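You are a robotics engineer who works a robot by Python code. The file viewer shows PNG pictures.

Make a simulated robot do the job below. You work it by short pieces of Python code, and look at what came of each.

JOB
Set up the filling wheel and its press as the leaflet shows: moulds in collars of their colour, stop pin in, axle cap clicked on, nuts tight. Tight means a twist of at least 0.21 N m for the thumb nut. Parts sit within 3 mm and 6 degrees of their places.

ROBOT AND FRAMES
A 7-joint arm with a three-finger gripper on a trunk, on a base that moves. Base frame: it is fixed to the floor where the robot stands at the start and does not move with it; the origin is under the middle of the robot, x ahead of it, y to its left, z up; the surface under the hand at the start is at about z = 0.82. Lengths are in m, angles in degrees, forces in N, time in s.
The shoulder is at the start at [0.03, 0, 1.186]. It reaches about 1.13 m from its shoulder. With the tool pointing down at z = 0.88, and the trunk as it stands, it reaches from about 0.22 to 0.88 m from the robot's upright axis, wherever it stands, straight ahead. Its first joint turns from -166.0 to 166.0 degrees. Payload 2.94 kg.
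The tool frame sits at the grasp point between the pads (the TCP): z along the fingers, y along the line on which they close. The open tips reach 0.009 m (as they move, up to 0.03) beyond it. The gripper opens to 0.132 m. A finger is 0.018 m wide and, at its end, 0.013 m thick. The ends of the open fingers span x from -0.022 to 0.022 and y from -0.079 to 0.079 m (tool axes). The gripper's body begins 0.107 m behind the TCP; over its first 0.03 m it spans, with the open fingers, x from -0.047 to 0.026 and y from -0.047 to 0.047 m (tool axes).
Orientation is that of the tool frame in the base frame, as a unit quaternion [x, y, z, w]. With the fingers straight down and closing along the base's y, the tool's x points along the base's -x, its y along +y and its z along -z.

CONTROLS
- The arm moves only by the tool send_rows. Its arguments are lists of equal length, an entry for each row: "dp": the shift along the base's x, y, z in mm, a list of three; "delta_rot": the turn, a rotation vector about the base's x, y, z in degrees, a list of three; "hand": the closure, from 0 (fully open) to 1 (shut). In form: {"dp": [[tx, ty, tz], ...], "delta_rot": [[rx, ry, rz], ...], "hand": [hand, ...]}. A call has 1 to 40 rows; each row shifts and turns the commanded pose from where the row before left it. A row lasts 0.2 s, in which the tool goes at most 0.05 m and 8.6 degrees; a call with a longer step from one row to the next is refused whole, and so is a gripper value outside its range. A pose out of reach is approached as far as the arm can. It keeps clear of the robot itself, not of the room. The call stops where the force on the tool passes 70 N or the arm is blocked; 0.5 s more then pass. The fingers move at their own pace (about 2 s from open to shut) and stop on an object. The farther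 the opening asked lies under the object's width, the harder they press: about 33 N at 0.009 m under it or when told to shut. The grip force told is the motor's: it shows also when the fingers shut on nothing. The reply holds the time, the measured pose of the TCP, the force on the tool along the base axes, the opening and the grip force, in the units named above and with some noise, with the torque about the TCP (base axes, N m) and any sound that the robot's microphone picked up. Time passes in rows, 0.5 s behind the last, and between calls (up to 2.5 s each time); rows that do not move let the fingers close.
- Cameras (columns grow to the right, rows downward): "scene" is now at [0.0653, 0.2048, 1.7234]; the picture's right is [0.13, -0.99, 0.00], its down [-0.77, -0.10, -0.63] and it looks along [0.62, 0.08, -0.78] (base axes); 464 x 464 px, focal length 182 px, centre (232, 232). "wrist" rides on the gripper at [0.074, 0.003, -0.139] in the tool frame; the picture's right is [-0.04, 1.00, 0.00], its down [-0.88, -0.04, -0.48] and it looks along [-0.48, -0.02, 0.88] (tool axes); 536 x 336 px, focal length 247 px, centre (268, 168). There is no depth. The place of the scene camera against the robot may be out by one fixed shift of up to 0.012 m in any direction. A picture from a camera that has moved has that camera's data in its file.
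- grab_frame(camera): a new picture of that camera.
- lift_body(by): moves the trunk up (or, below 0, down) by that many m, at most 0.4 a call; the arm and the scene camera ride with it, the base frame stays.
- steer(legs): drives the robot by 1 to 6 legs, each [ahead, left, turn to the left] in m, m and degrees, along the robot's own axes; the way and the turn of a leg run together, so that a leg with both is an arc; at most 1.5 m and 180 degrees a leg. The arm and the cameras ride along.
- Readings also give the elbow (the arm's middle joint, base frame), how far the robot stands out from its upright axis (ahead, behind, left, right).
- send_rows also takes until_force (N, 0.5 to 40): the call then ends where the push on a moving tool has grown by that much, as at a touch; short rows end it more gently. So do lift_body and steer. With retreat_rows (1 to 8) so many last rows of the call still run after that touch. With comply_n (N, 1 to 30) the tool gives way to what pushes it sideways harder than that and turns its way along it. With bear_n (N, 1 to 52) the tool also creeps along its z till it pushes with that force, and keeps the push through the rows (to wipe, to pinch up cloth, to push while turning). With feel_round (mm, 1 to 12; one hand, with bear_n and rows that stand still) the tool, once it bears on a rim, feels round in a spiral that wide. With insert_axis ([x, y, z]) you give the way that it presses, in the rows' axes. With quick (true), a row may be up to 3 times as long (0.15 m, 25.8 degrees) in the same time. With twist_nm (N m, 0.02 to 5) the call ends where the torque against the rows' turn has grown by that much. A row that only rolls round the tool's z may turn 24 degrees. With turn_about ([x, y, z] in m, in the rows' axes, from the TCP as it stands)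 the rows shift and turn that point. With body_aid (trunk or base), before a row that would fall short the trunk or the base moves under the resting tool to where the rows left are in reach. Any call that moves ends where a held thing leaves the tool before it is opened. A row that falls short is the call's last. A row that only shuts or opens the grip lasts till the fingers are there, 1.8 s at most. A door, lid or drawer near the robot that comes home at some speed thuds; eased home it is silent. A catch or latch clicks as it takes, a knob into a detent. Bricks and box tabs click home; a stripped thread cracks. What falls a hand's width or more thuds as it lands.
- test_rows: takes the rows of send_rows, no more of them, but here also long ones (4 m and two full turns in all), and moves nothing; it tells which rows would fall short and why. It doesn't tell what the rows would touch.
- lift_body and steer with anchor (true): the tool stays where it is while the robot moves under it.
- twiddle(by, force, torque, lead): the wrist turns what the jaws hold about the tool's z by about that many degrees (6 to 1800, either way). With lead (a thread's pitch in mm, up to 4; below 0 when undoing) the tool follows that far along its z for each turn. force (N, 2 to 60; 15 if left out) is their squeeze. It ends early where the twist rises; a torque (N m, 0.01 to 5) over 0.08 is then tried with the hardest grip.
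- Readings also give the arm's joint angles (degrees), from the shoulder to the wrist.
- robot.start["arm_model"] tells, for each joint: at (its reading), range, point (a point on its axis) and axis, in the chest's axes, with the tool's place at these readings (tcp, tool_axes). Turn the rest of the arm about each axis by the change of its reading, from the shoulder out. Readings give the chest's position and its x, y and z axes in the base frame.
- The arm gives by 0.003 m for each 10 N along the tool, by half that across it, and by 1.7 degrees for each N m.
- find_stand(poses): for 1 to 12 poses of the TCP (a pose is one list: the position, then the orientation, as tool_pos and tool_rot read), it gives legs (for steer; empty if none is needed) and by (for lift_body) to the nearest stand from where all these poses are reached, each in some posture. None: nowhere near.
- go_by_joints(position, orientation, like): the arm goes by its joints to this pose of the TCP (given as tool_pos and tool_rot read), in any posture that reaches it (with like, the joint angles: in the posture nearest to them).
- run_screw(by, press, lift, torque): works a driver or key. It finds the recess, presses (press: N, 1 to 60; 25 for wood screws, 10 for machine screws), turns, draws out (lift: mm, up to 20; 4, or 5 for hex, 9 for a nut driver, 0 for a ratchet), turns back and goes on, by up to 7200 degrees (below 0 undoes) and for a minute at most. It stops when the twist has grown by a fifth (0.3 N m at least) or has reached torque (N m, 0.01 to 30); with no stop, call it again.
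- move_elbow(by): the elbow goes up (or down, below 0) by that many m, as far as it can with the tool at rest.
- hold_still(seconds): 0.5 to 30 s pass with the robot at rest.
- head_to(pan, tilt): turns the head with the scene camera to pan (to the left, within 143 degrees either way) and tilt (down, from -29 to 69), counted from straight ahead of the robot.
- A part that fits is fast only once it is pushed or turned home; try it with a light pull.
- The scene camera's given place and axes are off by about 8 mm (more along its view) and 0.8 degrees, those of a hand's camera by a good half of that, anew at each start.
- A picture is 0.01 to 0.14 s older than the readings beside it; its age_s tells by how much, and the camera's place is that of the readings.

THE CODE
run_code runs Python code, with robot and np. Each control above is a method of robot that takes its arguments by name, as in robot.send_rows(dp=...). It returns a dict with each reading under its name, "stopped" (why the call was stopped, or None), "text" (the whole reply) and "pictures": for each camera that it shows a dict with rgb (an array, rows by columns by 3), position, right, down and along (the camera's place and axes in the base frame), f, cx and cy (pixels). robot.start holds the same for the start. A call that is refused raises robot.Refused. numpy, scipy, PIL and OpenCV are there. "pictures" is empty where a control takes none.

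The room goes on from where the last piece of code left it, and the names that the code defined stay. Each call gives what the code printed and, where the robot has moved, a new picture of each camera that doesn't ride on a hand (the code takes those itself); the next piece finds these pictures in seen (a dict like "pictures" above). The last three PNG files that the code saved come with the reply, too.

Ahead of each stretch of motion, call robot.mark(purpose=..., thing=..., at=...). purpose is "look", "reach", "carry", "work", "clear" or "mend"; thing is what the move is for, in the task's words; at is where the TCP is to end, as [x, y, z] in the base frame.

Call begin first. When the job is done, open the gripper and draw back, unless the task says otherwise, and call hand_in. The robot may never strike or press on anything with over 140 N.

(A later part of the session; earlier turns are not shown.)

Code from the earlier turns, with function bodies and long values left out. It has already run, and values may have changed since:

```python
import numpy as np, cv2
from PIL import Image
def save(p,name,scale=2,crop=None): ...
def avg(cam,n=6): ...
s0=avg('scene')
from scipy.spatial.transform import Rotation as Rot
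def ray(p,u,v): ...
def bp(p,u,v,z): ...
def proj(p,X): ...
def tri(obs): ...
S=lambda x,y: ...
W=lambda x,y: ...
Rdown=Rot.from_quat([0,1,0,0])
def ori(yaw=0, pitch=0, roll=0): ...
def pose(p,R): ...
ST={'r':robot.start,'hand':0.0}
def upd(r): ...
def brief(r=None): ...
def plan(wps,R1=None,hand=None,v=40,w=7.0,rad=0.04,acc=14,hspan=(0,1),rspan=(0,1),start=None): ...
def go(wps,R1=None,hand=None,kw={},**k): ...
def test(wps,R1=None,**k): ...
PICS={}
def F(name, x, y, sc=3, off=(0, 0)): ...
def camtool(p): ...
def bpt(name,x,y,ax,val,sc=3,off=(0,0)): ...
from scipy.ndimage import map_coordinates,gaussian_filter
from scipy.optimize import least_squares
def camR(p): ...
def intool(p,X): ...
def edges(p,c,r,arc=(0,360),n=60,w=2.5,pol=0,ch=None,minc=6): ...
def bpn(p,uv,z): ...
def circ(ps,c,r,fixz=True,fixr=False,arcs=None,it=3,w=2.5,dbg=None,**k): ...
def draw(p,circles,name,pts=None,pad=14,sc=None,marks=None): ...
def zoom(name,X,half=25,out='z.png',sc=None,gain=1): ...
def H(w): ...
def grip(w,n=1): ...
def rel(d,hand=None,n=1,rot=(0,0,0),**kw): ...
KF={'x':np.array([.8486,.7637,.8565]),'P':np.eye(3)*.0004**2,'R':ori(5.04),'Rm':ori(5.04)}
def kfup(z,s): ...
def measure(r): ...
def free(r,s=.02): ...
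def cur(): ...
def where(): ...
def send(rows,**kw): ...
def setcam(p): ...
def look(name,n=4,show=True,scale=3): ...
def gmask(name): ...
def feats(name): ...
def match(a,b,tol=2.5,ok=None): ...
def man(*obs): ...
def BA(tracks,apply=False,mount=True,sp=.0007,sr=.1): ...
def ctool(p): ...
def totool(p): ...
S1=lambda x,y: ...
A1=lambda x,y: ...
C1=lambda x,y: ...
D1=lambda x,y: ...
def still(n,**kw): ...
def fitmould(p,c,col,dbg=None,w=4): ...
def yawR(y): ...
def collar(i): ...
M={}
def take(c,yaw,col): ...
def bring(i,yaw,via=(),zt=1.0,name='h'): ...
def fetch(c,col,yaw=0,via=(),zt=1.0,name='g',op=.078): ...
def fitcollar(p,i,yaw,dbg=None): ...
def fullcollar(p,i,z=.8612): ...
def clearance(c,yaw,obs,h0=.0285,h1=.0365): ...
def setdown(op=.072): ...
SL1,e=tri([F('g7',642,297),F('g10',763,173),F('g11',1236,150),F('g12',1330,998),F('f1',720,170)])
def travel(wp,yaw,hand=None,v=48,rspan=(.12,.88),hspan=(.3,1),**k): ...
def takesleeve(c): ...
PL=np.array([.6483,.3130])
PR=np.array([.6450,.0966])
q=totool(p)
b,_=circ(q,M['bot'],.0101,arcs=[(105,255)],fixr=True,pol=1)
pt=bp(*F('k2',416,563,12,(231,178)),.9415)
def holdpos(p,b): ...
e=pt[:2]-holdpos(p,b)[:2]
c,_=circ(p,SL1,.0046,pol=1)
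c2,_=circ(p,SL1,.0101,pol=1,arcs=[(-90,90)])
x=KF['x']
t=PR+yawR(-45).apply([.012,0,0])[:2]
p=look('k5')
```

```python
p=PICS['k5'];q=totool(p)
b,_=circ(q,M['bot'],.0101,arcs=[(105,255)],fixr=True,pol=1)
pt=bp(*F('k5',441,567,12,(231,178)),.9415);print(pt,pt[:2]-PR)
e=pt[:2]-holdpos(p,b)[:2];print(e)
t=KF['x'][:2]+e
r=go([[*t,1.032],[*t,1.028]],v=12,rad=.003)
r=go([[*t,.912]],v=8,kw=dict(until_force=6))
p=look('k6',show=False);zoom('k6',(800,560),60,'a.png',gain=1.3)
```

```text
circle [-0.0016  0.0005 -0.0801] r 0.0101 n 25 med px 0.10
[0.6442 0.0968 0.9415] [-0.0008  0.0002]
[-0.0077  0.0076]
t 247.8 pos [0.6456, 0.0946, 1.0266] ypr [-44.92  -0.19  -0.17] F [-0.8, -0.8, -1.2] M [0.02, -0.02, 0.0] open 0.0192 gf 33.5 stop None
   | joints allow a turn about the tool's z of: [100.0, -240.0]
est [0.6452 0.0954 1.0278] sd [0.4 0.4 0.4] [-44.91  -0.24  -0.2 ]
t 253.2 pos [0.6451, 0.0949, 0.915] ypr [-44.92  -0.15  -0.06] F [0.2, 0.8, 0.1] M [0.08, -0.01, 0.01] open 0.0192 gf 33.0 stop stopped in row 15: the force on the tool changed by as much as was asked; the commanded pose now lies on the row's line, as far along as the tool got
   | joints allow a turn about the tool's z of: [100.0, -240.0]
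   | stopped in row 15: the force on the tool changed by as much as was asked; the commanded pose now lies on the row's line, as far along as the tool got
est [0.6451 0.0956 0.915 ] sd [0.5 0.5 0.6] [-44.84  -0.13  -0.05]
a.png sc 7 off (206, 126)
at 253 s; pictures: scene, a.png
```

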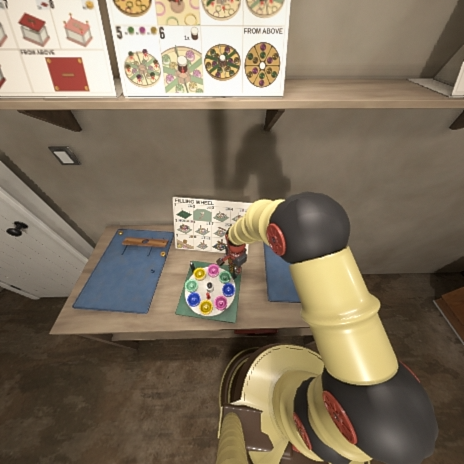

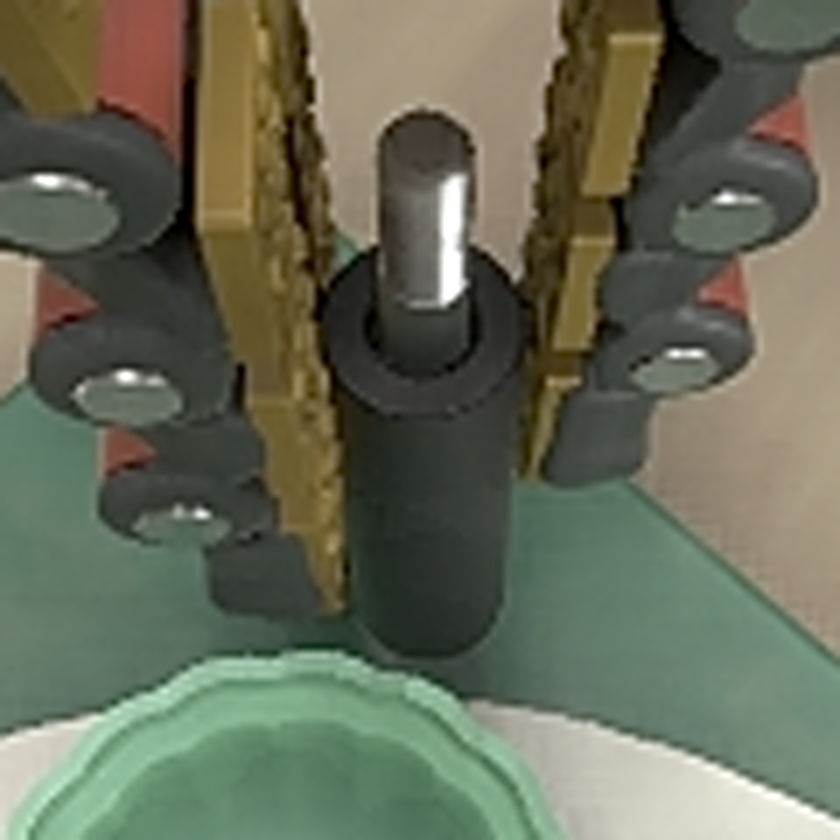

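```python
robot.mark(purpose='clear',thing='sleeve',at=[PR[0],PR[1],1.01])
r=grip(.038)
x=KF['x']
r=go([[x[0],x[1],1.01]],hand=H(.076),hspan=(.55,1))
b=ST['r']['robot x, y, heading']
robot.mark(purpose='reach',thing='bridge',at=[.801,.643,.862])
r=free(robot.steer(legs=[[.066-b[0],.495-b[1],0]]));print(r['robot x, y, heading'])
s3=avg('scene');save(s3,'a.png',8,(200,210,330,310))
p=look('n0')
```

```text
t 254.1 pos [0.6459, 0.0942, 0.9146] ypr [-44.92  -0.19  -0.17] F [0.0, -0.5, 1.1] M [0.07, -0.01, -0.02] open 0.0382 gf 0.1 stop None
   | mean force: [-0.04, 0.44, 0.09]
   | joints allow a turn about the tool's z of: [100.0, -240.0]
est [0.6451 0.0953 0.9152] sd [0.4 0.4 0.5] [-44.84  -0.2   -0.21]
t 255.8 pos [0.6477, 0.0959, 1.0111] ypr [-44.92  -0.3   -0.12] F [-0.2, 0.0, 0.1] M [-0.01, -0.03, 0.0] open 0.076 gf 0.1 stop None
   | joints allow a turn about the tool's z of: [100.0, -240.0]
est [0.6463 0.096  1.0109] sd [0.5 0.5 0.5] [-44.85  -0.22  -0.13]
t 260.1 pos [0.551, 0.729, 1.0114] ypr [-44.77  -0.15  -0.06] F [-0.1, 0.2, -0.6] M [0.01, -0.05, 0.01] open 0.076 gf 0.1 stop None
est [0.5505 0.7288 1.0116] sd [0.6 0.6 0.6] [-44.73  -0.09  -0.1 ]
[0.0687, 0.4952, -0.0]
at 260 s; pictures: scene, a.png, n0.png
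```

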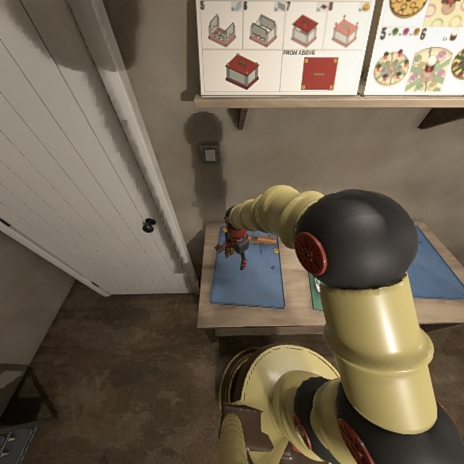

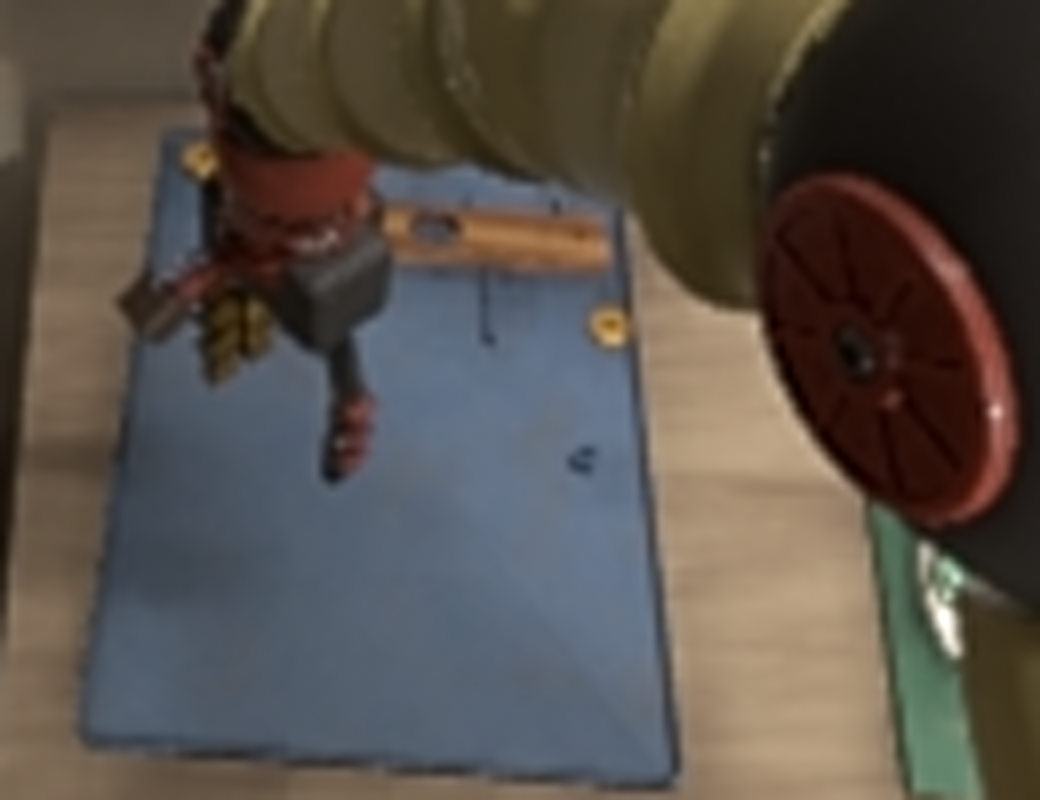

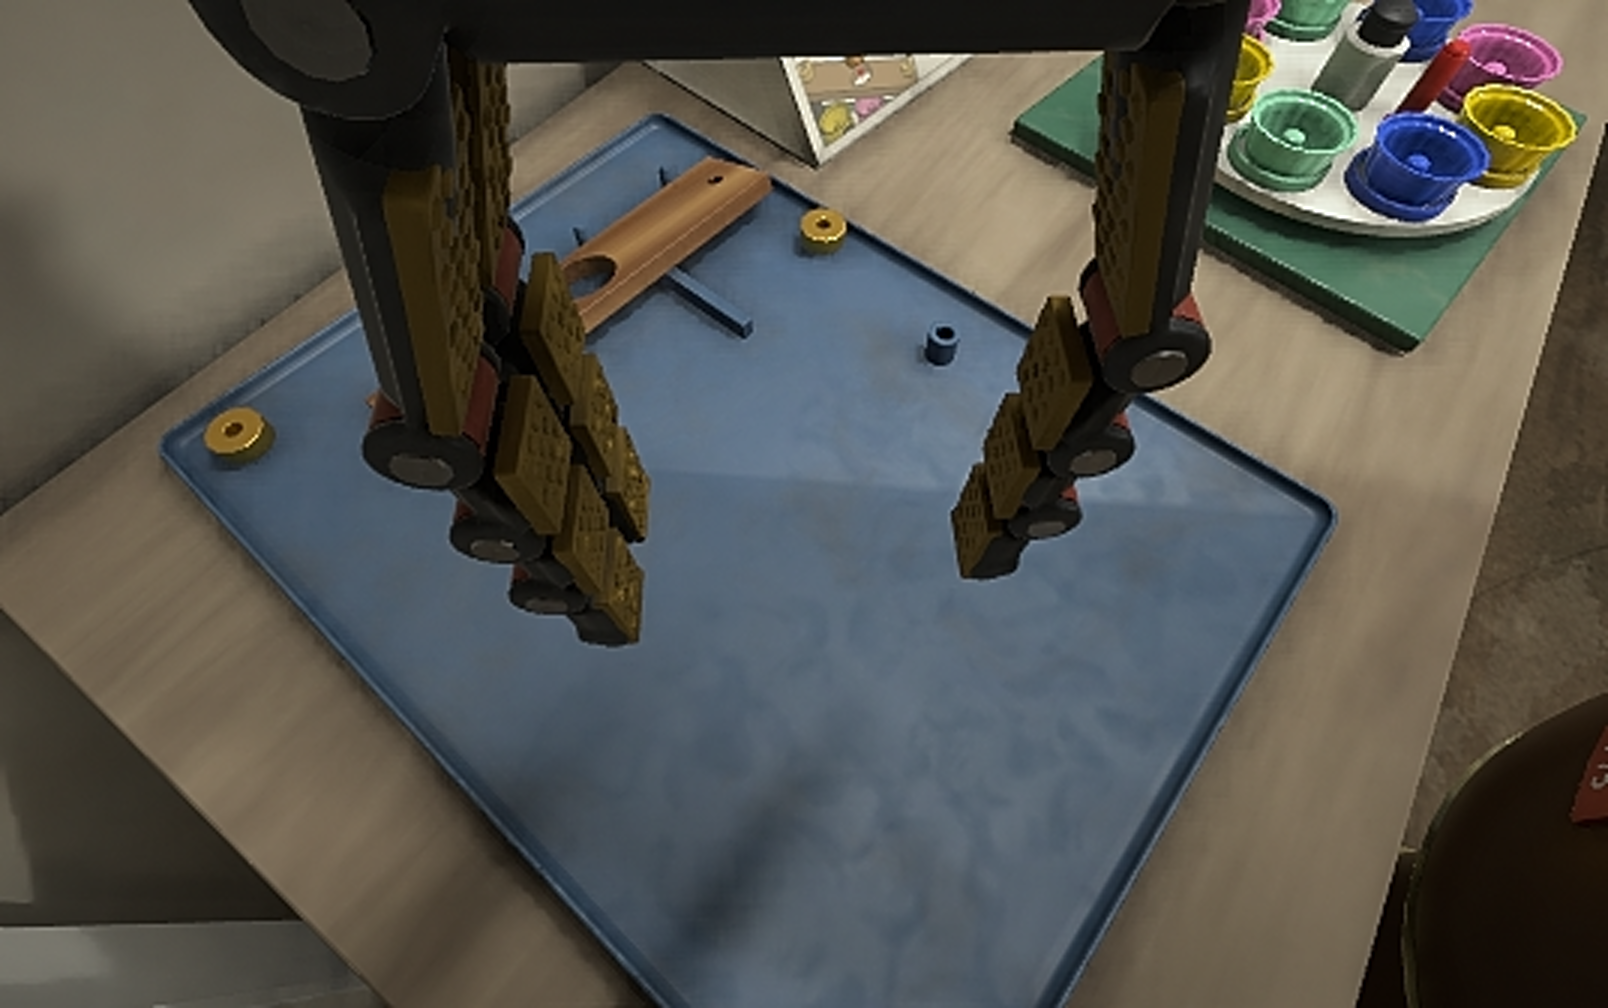

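```python
print('holeR',*tri([F('b1',331,300),F('c1',1412,513),F('d1',785,268),F('n0',715,179)]))
print('holeL',*tri([F('a4',857,760),F('c1',990,276),F('d1',294,299),F('e1',912,973)]))
print('FL corner',*tri([F('a4',762,642),F('e1',1031,908),F('d1',274,272),F('c1',981,246)]))
print('NL corner',*tri([F('a4',749,915),F('e1',813,846),F('d1',221,334)]))
print('NL bottom',*tri([F('a4',750,938),F('d1',236,360)]))
print('peg1',*tri([F('a4',1473,611),F('c1',1256,374),F('n0',578,232)]))
circ([PICS['a4'],PICS['e1']],[.7964,.751,.843],.005,fixz=False,pol=1)
print('nut1',*tri([F('a5',541,517),F('c1',936,166),F('e1',1174,714),F('n0',233,430),F('d1',169,226)]))
print('nut2',*tri([F('c1',1386,667),F('d1',841,401),F('n0',823,224)]))
```

```text
holeR [0.8057 0.5336 0.8428] [array([ 0.1, -0.6]), array([-1.6,  0.3]), array([ 0. , -0.2]), array([ 0.3, -0.3])]
holeL [0.7951 0.75   0.8445] [array([-0.7, -1.2]), array([-0.7,  0.1]), array([ 0.8, -0.9]), array([-1.9, -0.1])]
FL corner [0.8202 0.7706 0.8358] [array([-0.3, -1.2]), array([-1.3,  0.5]), array([ 0.3, -1.4]), array([-1.1,  0.7])]
NL corner [0.7683 0.7672 0.8538] [array([-2.2, -2. ]), array([-2.8, -1.1]), array([ 1.4, -0.8])]
NL bottom [0.766  0.7681 0.8409] [array([-1.2,  1.2]), array([ 0.7, -0.3])]
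peg1 [0.8323 0.6189 0.8412] [array([ 0.7, -0.9]), array([-0.8,  0.5]), array([-0.1, -0.3])]
circle [0.7916 0.7519 0.8679] r 0.0038 n 80 med px 0.25
nut1 [0.848  0.8243 0.8418] [array([ 0.1, -0.9]), array([-0.9,  0. ]), array([-1.3,  0.2]), array([-0. , -0.1]), array([ 0.7, -0.6])]
nut2 [0.7336 0.5137 0.8386] [array([-1.1, -0.1]), array([ 0.4, -0.4]), array([ 0.1, -0.2])]
at 260 s; pictures: none, as the robot has not moved
```

```python
def crop(n,box,sc): 
    f=PICS[n]['rgb'][::-1,::-1];im=f[box[1]:box[3],box[0]:box[2]];return cv2.resize(im,None,fx=sc,fy=sc,interpolation=cv2.INTER_CUBIC)
Image.fromarray(np.vstack([crop('e4',(0,50,100,100),10),crop('c5',(0,30,100,80),10)])).save('a.png')
Image.fromarray(crop('n0',(170,40,290,125),10)).save('b.png')
Image.fromarray(crop('d1',(60,70,180,175),10)).save('c.png')
```

```text
at 260 s; pictures: a.png, b.png, c.png
```

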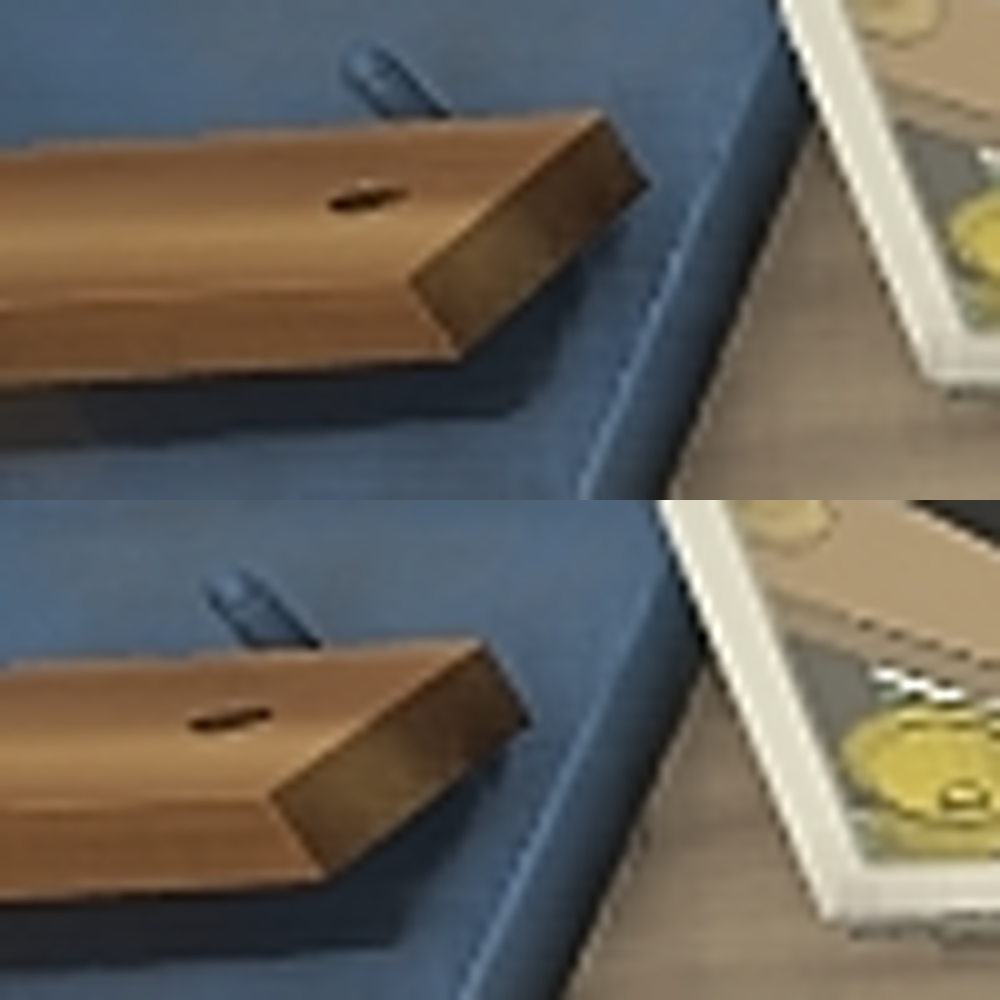

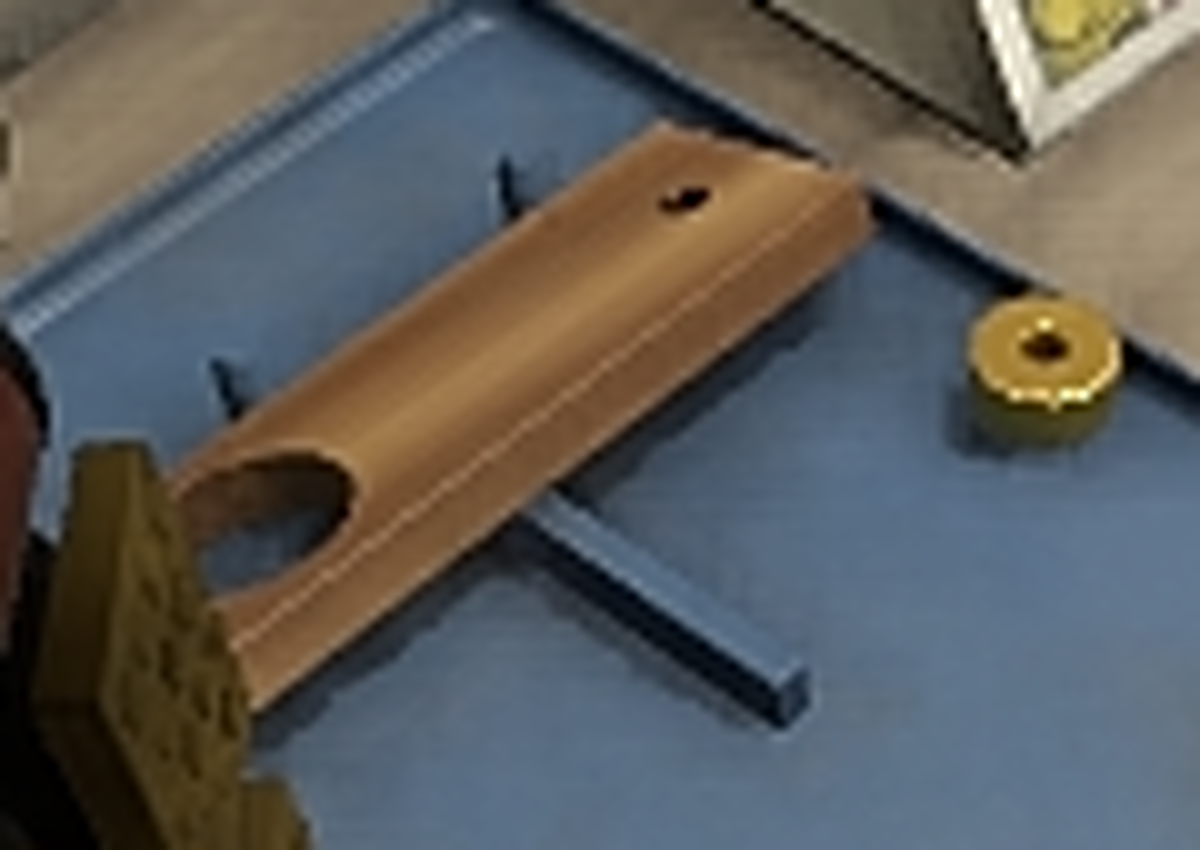

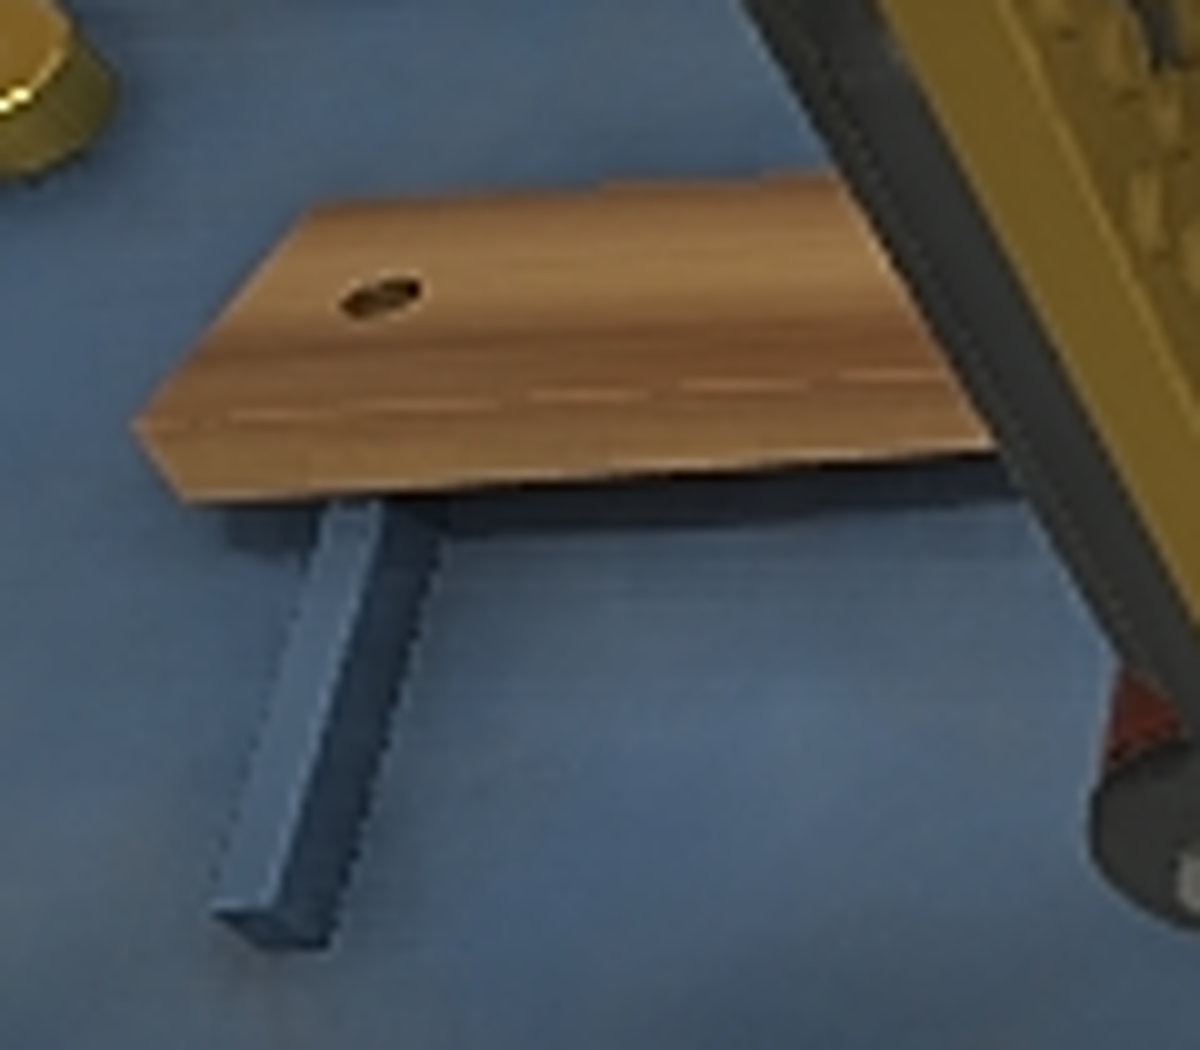

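```python
OB=[]
def add(n,sc,off,**k):
    for a,(x,y) in k.items(): OB.append((a,*F(n,x,y,sc,off)))
add('e4',10,(0,50),TFR=(602,112),BFR=(650,184),TNR=(410,288),BNR=(459,357),HR=(367,198))
add('c5',10,(0,30),TFR=(483,139),BFR=(531,220),TNR=(270,298),BNR=(322,378),HR=(231,218))
add('n0',10,(170,40),TFR=(662,122),TNR=(860,178),BNR=(876,222),HR=(684,198))
add('d1',10,(60,70),TFL=(312,207),TNL=(132,427),BNL=(186,502),HL=(380,297))
add('d1',3,(0,0),TFR=(821,238),TNR=(834,292),BNR=(833,318),HR=(785,268))
add('a4',3,(0,0),TFL=(762,642),TNL=(749,915),BNL=(750,938),HL=(857,760))
add('e1',3,(0,0),TFL=(1031,908),TNL=(818,847),HL=(912,973))
add('c1',3,(0,0),TFL=(981,246),HL=(990,276),HR=(1412,513),TFR=(1463,508),TNR=(1450,577),BNR=(1431,589))
def bpt_(a,L,Wd,T,D):
    if a[0]=='H': return np.array([0,D/2*(1 if a[1]=='L' else -1),T/2])
    return np.array([Wd/2*(1 if a[1]=='F' else -1),L/2*(1 if a[2]=='L' else -1),T/2*(1 if a[0]=='T' else -1)])
def bres(x):
    R=Rot.from_euler('ZYX',x[3:6],degrees=True)
    return np.concatenate([proj(p,x[:3]+R.apply(bpt_(a,*x[6:])))-[u,v] for a,p,u,v in OB])
o=least_squares(bres,[.8,.642,.838,2.5,18,0,.255,.055,.012,.2165],loss='soft_l1',x_scale=[.001]*3+[1]*3+[.001]*4)
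BX=o.x;print(BX,np.sqrt(np.mean(o.fun**2)))
RB=Rot.from_euler('ZYX',BX[3:6],degrees=True)
for a in('TFL','BFL','TNL','BNL','TFR','BFR','TNR','BNR'): print(a,BX[:3]+RB.apply(bpt_(a,*BX[6:])))
print('rail L near top',*tri([F('d1',243,912,10,(60,70)),F('e1',550,865),F('c1',885,397)]))
print('rail R near top',*tri([F('n0',793,678,10,(170,40)),F('c1',1163,571)]))
```

```text
[ 0.799   0.642   0.838   2.6814 15.9232  0.2287  0.2553  0.0542  0.0107  0.2164] 0.8275851061299733
TFL [0.8207 0.7707 0.8362]
BFL [0.8177 0.7706 0.8259]
TNL [0.7686 0.7683 0.8511]
BNL [0.7657 0.7682 0.8408]
TFR [0.8323 0.5157 0.8352]
BFR [0.8294 0.5156 0.8249]
TNR [0.7803 0.5133 0.8501]
BNR [0.7773 0.5132 0.8398]
rail L near top [0.7061 0.7463 0.8351] [array([ 0.1, -1.7]), array([-0.2, -0.4]), array([-0.7,  1. ])]
rail R near top [0.7092 0.6008 0.8414] [array([-0.2, -0.3]), array([-0.3,  0.4])]
at 260 s; pictures: none, as the robot has not moved
```

```python
print('back edge',bp(*F('a4',640,325),.82),bp(*F('a4',1590,258),.82),bp(*F('a1',700,418),.82),bp(*F('a1',1330,364),.82))
RG=Rot.from_euler('ZY',[2.7,15.5],degrees=True)*ori(-90)
nB=RB.apply([0,0,1]);G=BX[:3]+RB.apply([0,.008,.0274]);print(G,G+.268*nB)
pre=G+.03*nB
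robot.mark(purpose='reach',thing='bridge',at=G.tolist())
wp=[[.79,.652,.97],pre]
print(robot.test_rows(**plan(wp+[G],RG,rspan=(0,.85)))['text'])
```

```text
back edge [0.924  0.8163 0.82  ] [0.9652 0.515  0.82  ] [0.926  0.8142 0.82  ] [0.9686 0.5207 0.82  ]
[0.8062 0.6502 0.8644] [0.8796 0.6526 1.1221]
every row is in reach
at 260 s; pictures: scene
```

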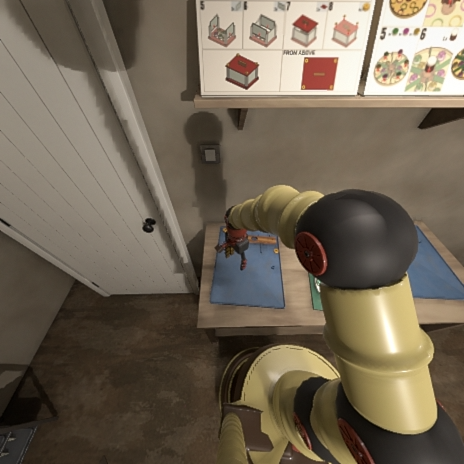

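```python
for n,a in [('f1',(1210,485)),('f1',(1600,421)),('k1',(1195,625)),('k1',(1600,551)),('g1',(1260,437)),('g1',(1600,383))]:
    X=bp(*F(n,*a),0);print(n,X,'u8',X[0]*np.cos(np.radians(8))+X[1]*np.sin(np.radians(8)))
for X in ([.924,.8163],[.9652,.515],[.9686,.5207],bp(*F('k4',1155,246),.82)[:2],bp(*F('k4',20,392),.82)[:2]): print(X,X[0]*np.cos(np.radians(8))+X[1]*np.sin(np.radians(8)))
Wc=np.array([.4838,.1201,1.2108+.268]);u,v=proj(s0,Wc);d=(Wc-s0['position'])@s0['along'];print(u,v,d)
im=cv2.resize(s0['rgb'][130:240,240:330],None,fx=9,fy=9,interpolation=cv2.INTER_CUBIC)
for rr in(.04,.05,.06): cv2.circle(im,(int((u-240)*9),int((v-130)*9)),int(rr*182/d*9),(0,255,255),1)
Image.fromarray(im).save('a.png')
```

```text
f1 [ 1.1919 -1.0635  0.    ] u8 1.0322866460361113
f1 [ 1.2947 -1.8378  0.    ] u8 1.0263257287491943
k1 [ 1.1802 -0.9545  0.    ] u8 1.0358341065676726
k1 [ 1.274  -1.6356  0.    ] u8 1.033979962452445
g1 [ 1.2091 -1.1535  0.    ] u8 1.0368114517755316
g1 [ 1.2934 -1.7934  0.    ] u8 1.031237465947611
[0.924, 0.8163] 1.0286146978309125
[0.9652, 0.515] 1.0274808869437975
[0.9686, 0.5207] 1.0316410850529911
[ 1.1012 -0.4601] 1.0264333186232324
[1.0328 0.0594] 1.0310656358159722
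288.7988816260605 166.52880999562603 0.44431113999999994
at 260 s; pictures: a.png
```

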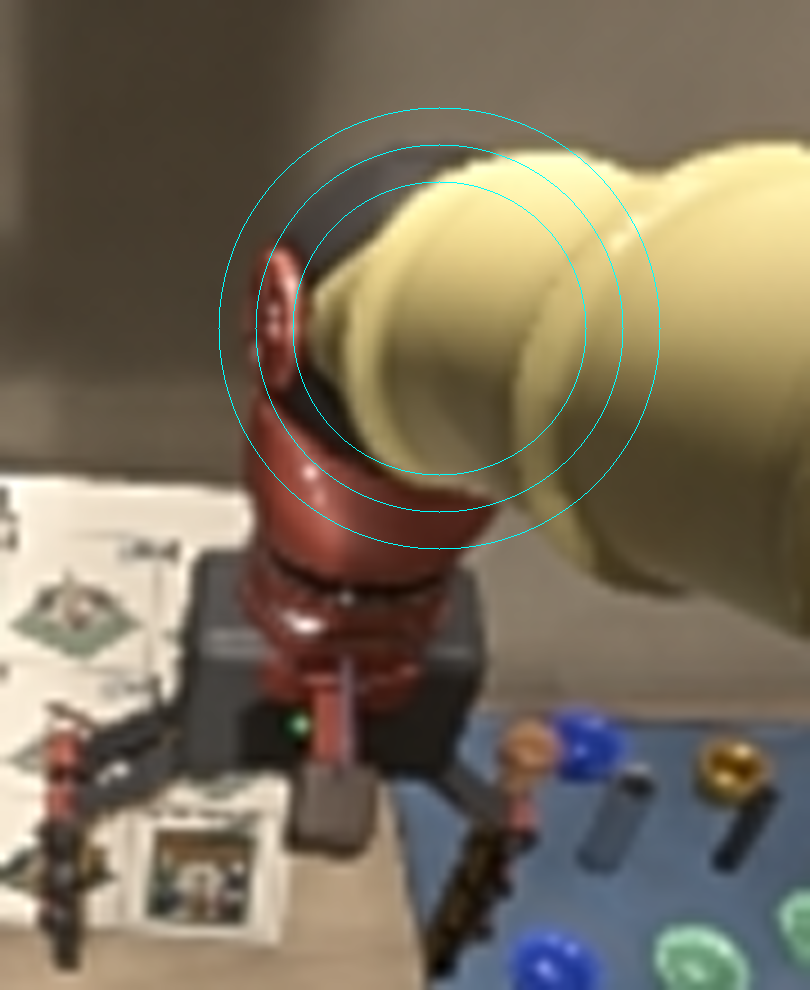

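```python
pre=G+.012*nB+[0,0,.022]
wp=[[.775,.655,.965],pre]
r=go(wp,RG,hand=H(.064),v=35,rspan=(0,.9))
p=look('n1')
```

```text
t 263.0 pos [0.8093, 0.6518, 0.8978] ypr [-87.14  -0.01 -15.69] F [0.3, 0.6, -0.6] M [-0.04, 0.01, 0.0] open 0.0641 gf 0.0 stop None
   | joints allow a turn about the tool's z of: [70.0, -270.0]
est [0.8093 0.6514 0.8982] sd [0.6 0.6 0.6] [-87.12   0.02 -15.68]
at 263 s; pictures: scene, n1.png
```

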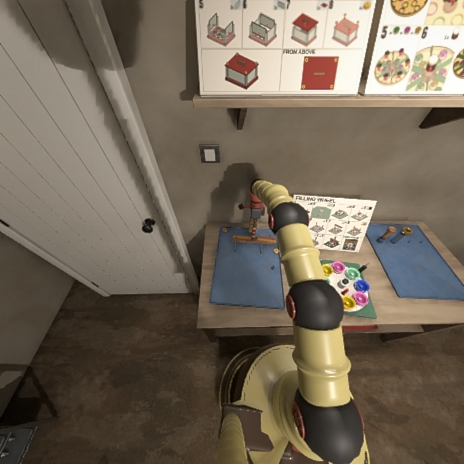

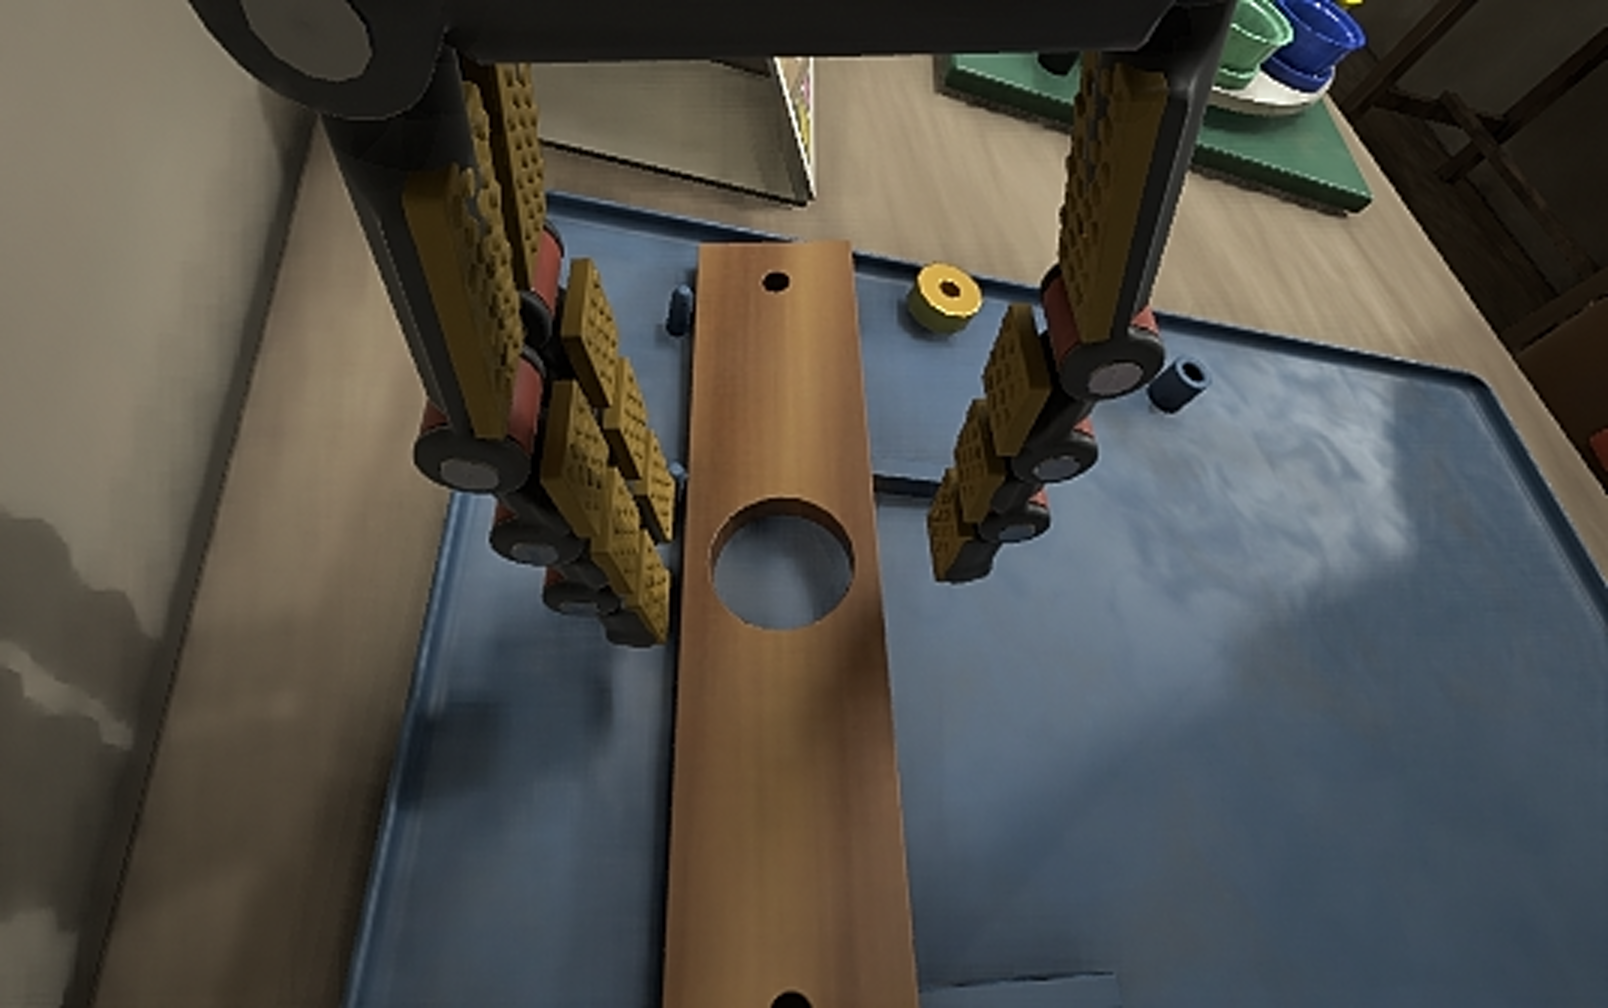

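```python
def curve_edges(p,X,Tn,w=2.5,minc=5):
    im=p['rgb'].astype(float);uv=proj(p,X);t=proj(p,X+1e-4*Tn)-uv;t/=np.linalg.norm(t,axis=1)[:,None];nr=np.stack([t[:,1],-t[:,0]],1)
    s=np.arange(-w-.5,w+.51,.1);out=[];idx=[]
    for k,(a,b) in enumerate(zip(uv,nr)):
        if not(3<a[0]<533 and 1.5<a[1]<333): continue
        q=a+s[:,None]*b-.5
        pr=np.stack([map_coordinates(im[...,j],[q[:,1],q[:,0]],order=1,mode='nearest') for j in range(3)],1)
        gg=np.linalg.norm(np.gradient(gaussian_filter(pr,(4,0),mode='nearest'),axis=0)*10,axis=1)/1.73
        gg[:5]=0;gg[-5:]=0;i=gg.argmax()
        if gg[i]>minc and 5<i<len(s)-6: out.append(a+s[i]*b);idx.append(k)
    return np.array(out),nr[idx],np.array(idx)
def bridgefit(p,c,R,skip=None,dbg=None,Wd=.0542,rb=.0205,prior=.003,it=4):
    # c = middle of the top face; R = bridge axes (x across, y along, z up)
    ys=np.linspace(-.122,.122,62);X=[];Tn=[];kind=[]
    for sx in(-1,1):
        for y in ys:
            if skip and skip[0]<y<skip[1]: continue
            X.append([sx*Wd/2,y,0]);Tn.append([0,1,0])
    for x in np.linspace(-.023,.023,12): X.append([x,-.12765,0]);Tn.append([1,0,0])
    for (cy,rr,arc) in[(0,rb,(10,170)),(-.1082,.005,(0,360)),(.1082,.005,(0,360))]:
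        for a in np.radians(np.linspace(*arc,20,endpoint=False)): X.append([rr*np.cos(a),cy+rr*np.sin(a),0]);Tn.append([-np.sin(a),np.cos(a),0])
    X=np.array(X);Tn=np.array(Tn,float);c0=np.array(c);R0=R;x=np.zeros(6)
    for j in range(it):
        Rj=R0*Rot.from_rotvec(x[3:]);E,N,I=curve_edges(p,c0+x[:3]+Rj.apply(X),Rj.apply(Tn),w=3.5 if j<2 else 1.5)
        f=lambda x:np.r_[((proj(p,c0+x[:3]+(R0*Rot.from_rotvec(x[3:])).apply(X[I]))-E)*N).sum(1),.3*x[:3]/prior,.3*x[3:]/.05]
        o=least_squares(f,x,loss='cauchy',f_scale=.3,x_scale=.001);x=o.x
    c=c0+x[:3];R=R0*Rot.from_rotvec(x[3:]);print('bridge',c,R.as_euler('ZYX',degrees=True),'n',len(I),'med',np.median(np.abs(o.fun)))
    if dbg:
        im=cv2.resize(p['rgb'][:,180:360],None,fx=4,fy=4,interpolation=cv2.INTER_CUBIC)
        for q in (proj(p,c+R.apply(X))-[180,0])*4: cv2.circle(im,(int(q[0]),int(q[1])),1,(0,255,255),-1)
        Image.fromarray(im[::-1,::-1].copy()).save(dbg)
    return c,R
bc,bR=bridgefit(PICS['n1'],BX[:3]+RB.apply([0,0,.00535]),RB,dbg='a.png');print(bc-(BX[:3]+RB.apply([0,0,.00535])))
```

```text
bridge [0.801 0.642 0.846] [ 2.3679 14.0639  1.0382] n 165 med 0.19535172188691827
[ 0.0005 -0.      0.0029]
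at 263 s; pictures: a.png
```

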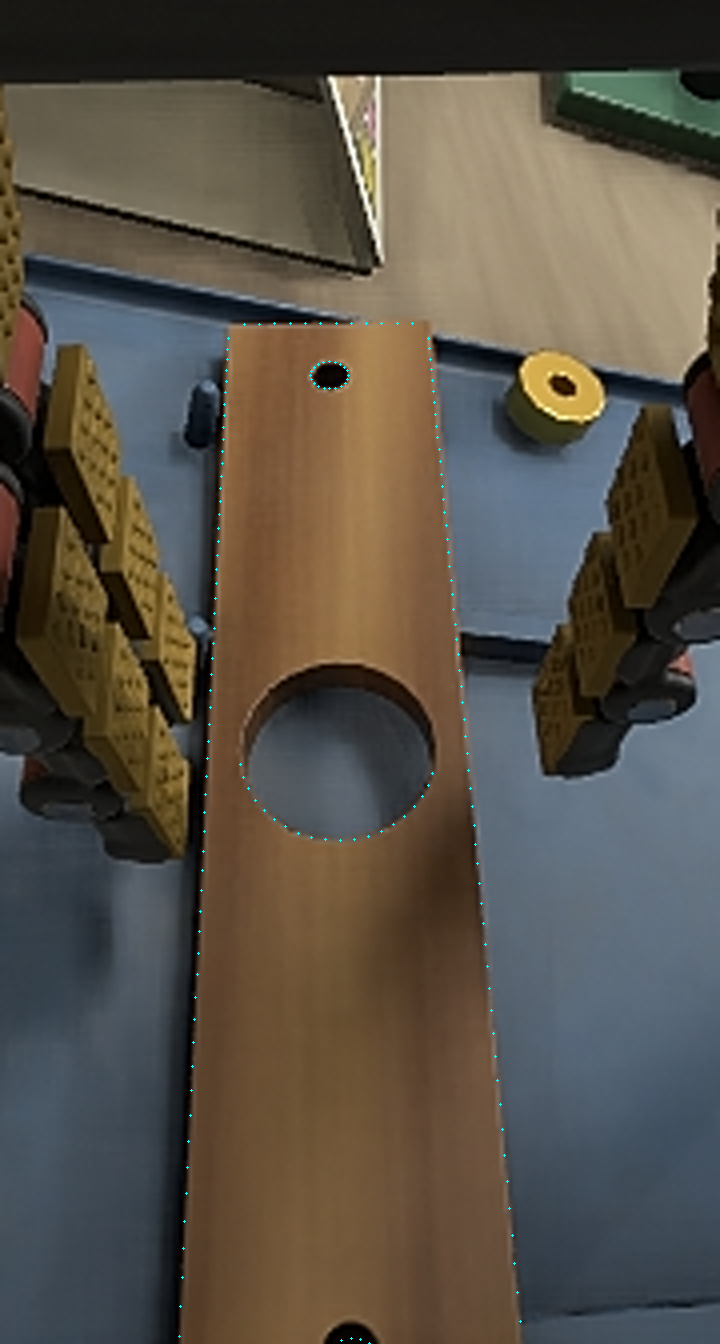

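```python
DIM=np.array([.056,.0212,.2553,.005])
def bmodel(d,skip):
    Wd,rb,L,rs=d;X=[];Tn=[]
    for sx in(-1,1):
        for y in np.linspace(-.122,.122,50):
            if skip and skip[0]<y<skip[1]: continue
            X.append([sx*Wd/2,y,0]);Tn.append([0,1,0])
    for x in np.linspace(-.023,.023,12): X.append([x,-L/2,0]);Tn.append([1,0,0])
    for (cy,rr,arc) in[(0,rb,(-10,190)),(-.10825,rs,(0,360)),(.10825,rs,(0,360))]:
        for a in np.radians(np.linspace(*arc,24,endpoint=False)): X.append([rr*np.cos(a),cy+rr*np.sin(a),0]);Tn.append([-np.sin(a),np.cos(a),0])
    return np.array(X),np.array(Tn,float)
def bridgefit(p,c,R,skip=None,dbg=None,fd=False,prior=.003,it=4):
    c0=np.array(c);R0=R;x=np.zeros(10)
    for j in range(it):
        X,Tn=bmodel(DIM+x[6:],skip)
        Rj=R0*Rot.from_rotvec(x[3:6]);E,N,I=curve_edges(p,c0+x[:3]+Rj.apply(X),Rj.apply(Tn),w=3.5 if j<2 else 1.5)
        f=lambda x:np.r_[((proj(p,c0+x[:3]+(R0*Rot.from_rotvec(x[3:6])).apply(bmodel(DIM+x[6:],skip)[0][I]))-E)*N).sum(1),.3*x[:3]/prior,.3*x[3:6]/.05,.3*x[6:]/(.003 if fd else 1e-6)]
        o=least_squares(f,x,loss='soft_l1',f_scale=.3,x_scale=.001);x=o.x
    c=c0+x[:3];R=R0*Rot.from_rotvec(x[3:6]);print('bridge',c,R.as_euler('ZYX',degrees=True),DIM+x[6:],'n',len(I),'med',np.median(np.abs(o.fun)))
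    if dbg:
        im=cv2.resize(p['rgb'][:,180:360],None,fx=4,fy=4,interpolation=cv2.INTER_CUBIC)
        for q in (proj(p,c+R.apply(bmodel(DIM+x[6:],skip)[0]))-[180,0])*4: cv2.circle(im,(int(q[0]),int(q[1])),1,(0,255,255),-1)
        Image.fromarray(im[::-1,::-1].copy()).save(dbg)
    return c,R,DIM+x[6:]
bc,bR,dd=bridgefit(PICS['n1'],[.8,.642,.842],Rot.from_euler('ZYX',[2.4,15,.2],degrees=True),dbg='a.png',fd=True)
```

```text
bridge [0.7999 0.64   0.8419] [ 2.2697 14.8979  0.0085] [0.0557 0.0208 0.2563 0.0047] n 158 med 0.19523291211625876
at 263 s; pictures: a.png
```

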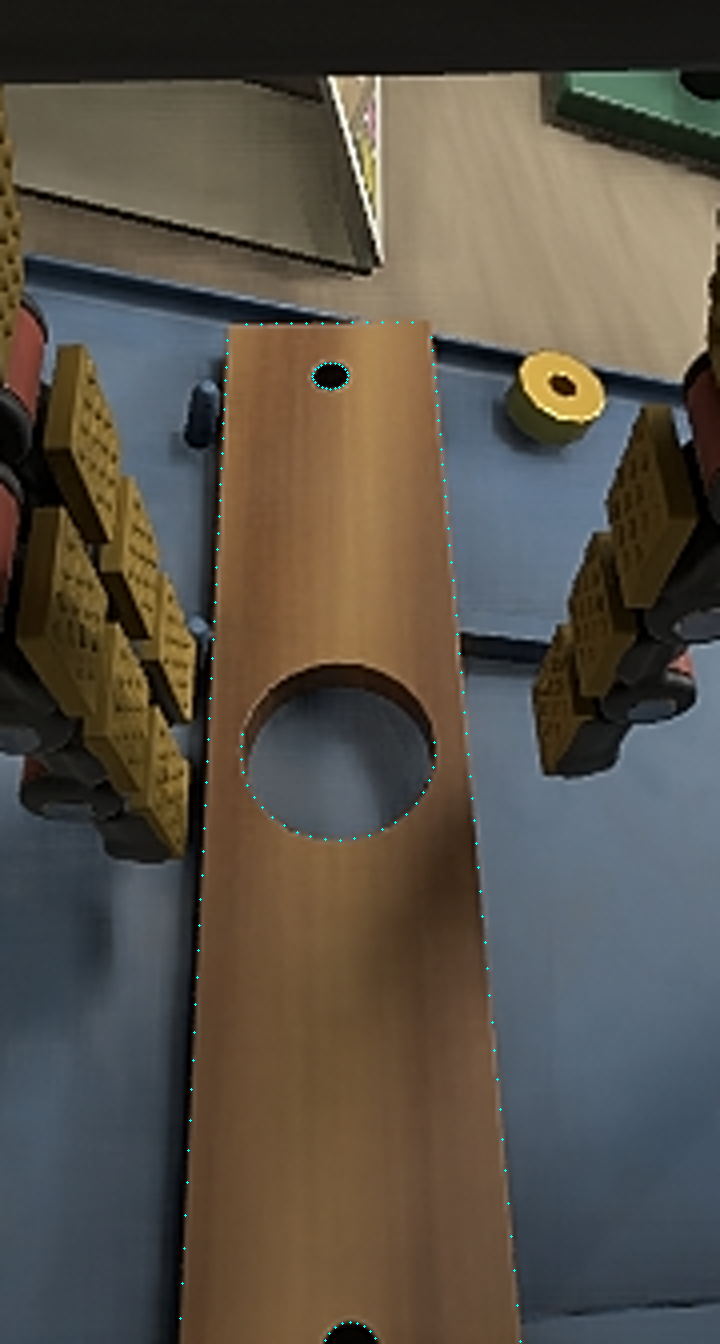

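```python
DIM=dd
RG=Rot.from_euler('ZY',[2.2,15.0],degrees=True)*ori(-90)
nB=bR.apply([0,0,1]);G=bc+bR.apply([-.0008,.0098,.0205]);print(G)
r=go([G+.012*nB],RG,v=14)
r=go([G],v=5,kw=dict(until_force=4))
p=look('n2')
c_,R_,_=bridgefit(p,bc,bR,skip=(-.07,.035));print('in tool',intool(p,c_))
```

```text
[0.804  0.65   0.8619]
t 264.8 pos [0.8074, 0.6504, 0.8739] ypr [-87.54  -0.08 -15.2 ] F [-0.1, -0.8, 0.4] M [0.03, -0.01, -0.03] open 0.0641 gf 0.0 stop None
   | joints allow a turn about the tool's z of: [70.0, -270.0]
est [0.8069 0.6502 0.8738] sd [0.4 0.4 0.4] [-87.58  -0.06 -15.24]
t 266.1 pos [0.805, 0.6507, 0.8642] ypr [-87.54  -0.08 -15.2 ] F [-0.8, -0.1, 0.8] M [-0.01, 0.0, 0.03] open 0.0641 gf 0.1 stop stopped in row 3: the force on the tool changed by as much as was asked; the commanded pose now lies on the row's line, as far along as the tool got
   | joints allow a turn about the tool's z of: [70.0, -270.0]
   | stopped in row 3: the force on the tool changed by as much as was asked; the commanded pose now lies on the row's line, as far along as the tool got
est [0.8047 0.6503 0.865 ] sd [0.4 0.4 0.6] [-87.57  -0.06 -15.2 ]
bridge [0.7999 0.6406 0.8426] [ 2.1943 15.5189 -0.0919] [0.0557 0.0208 0.2563 0.0047] n 107 med 0.11072595930518031
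in tool [-0.0095  0.0008  0.023 ]
at 266 s; pictures: scene, n2.png
```

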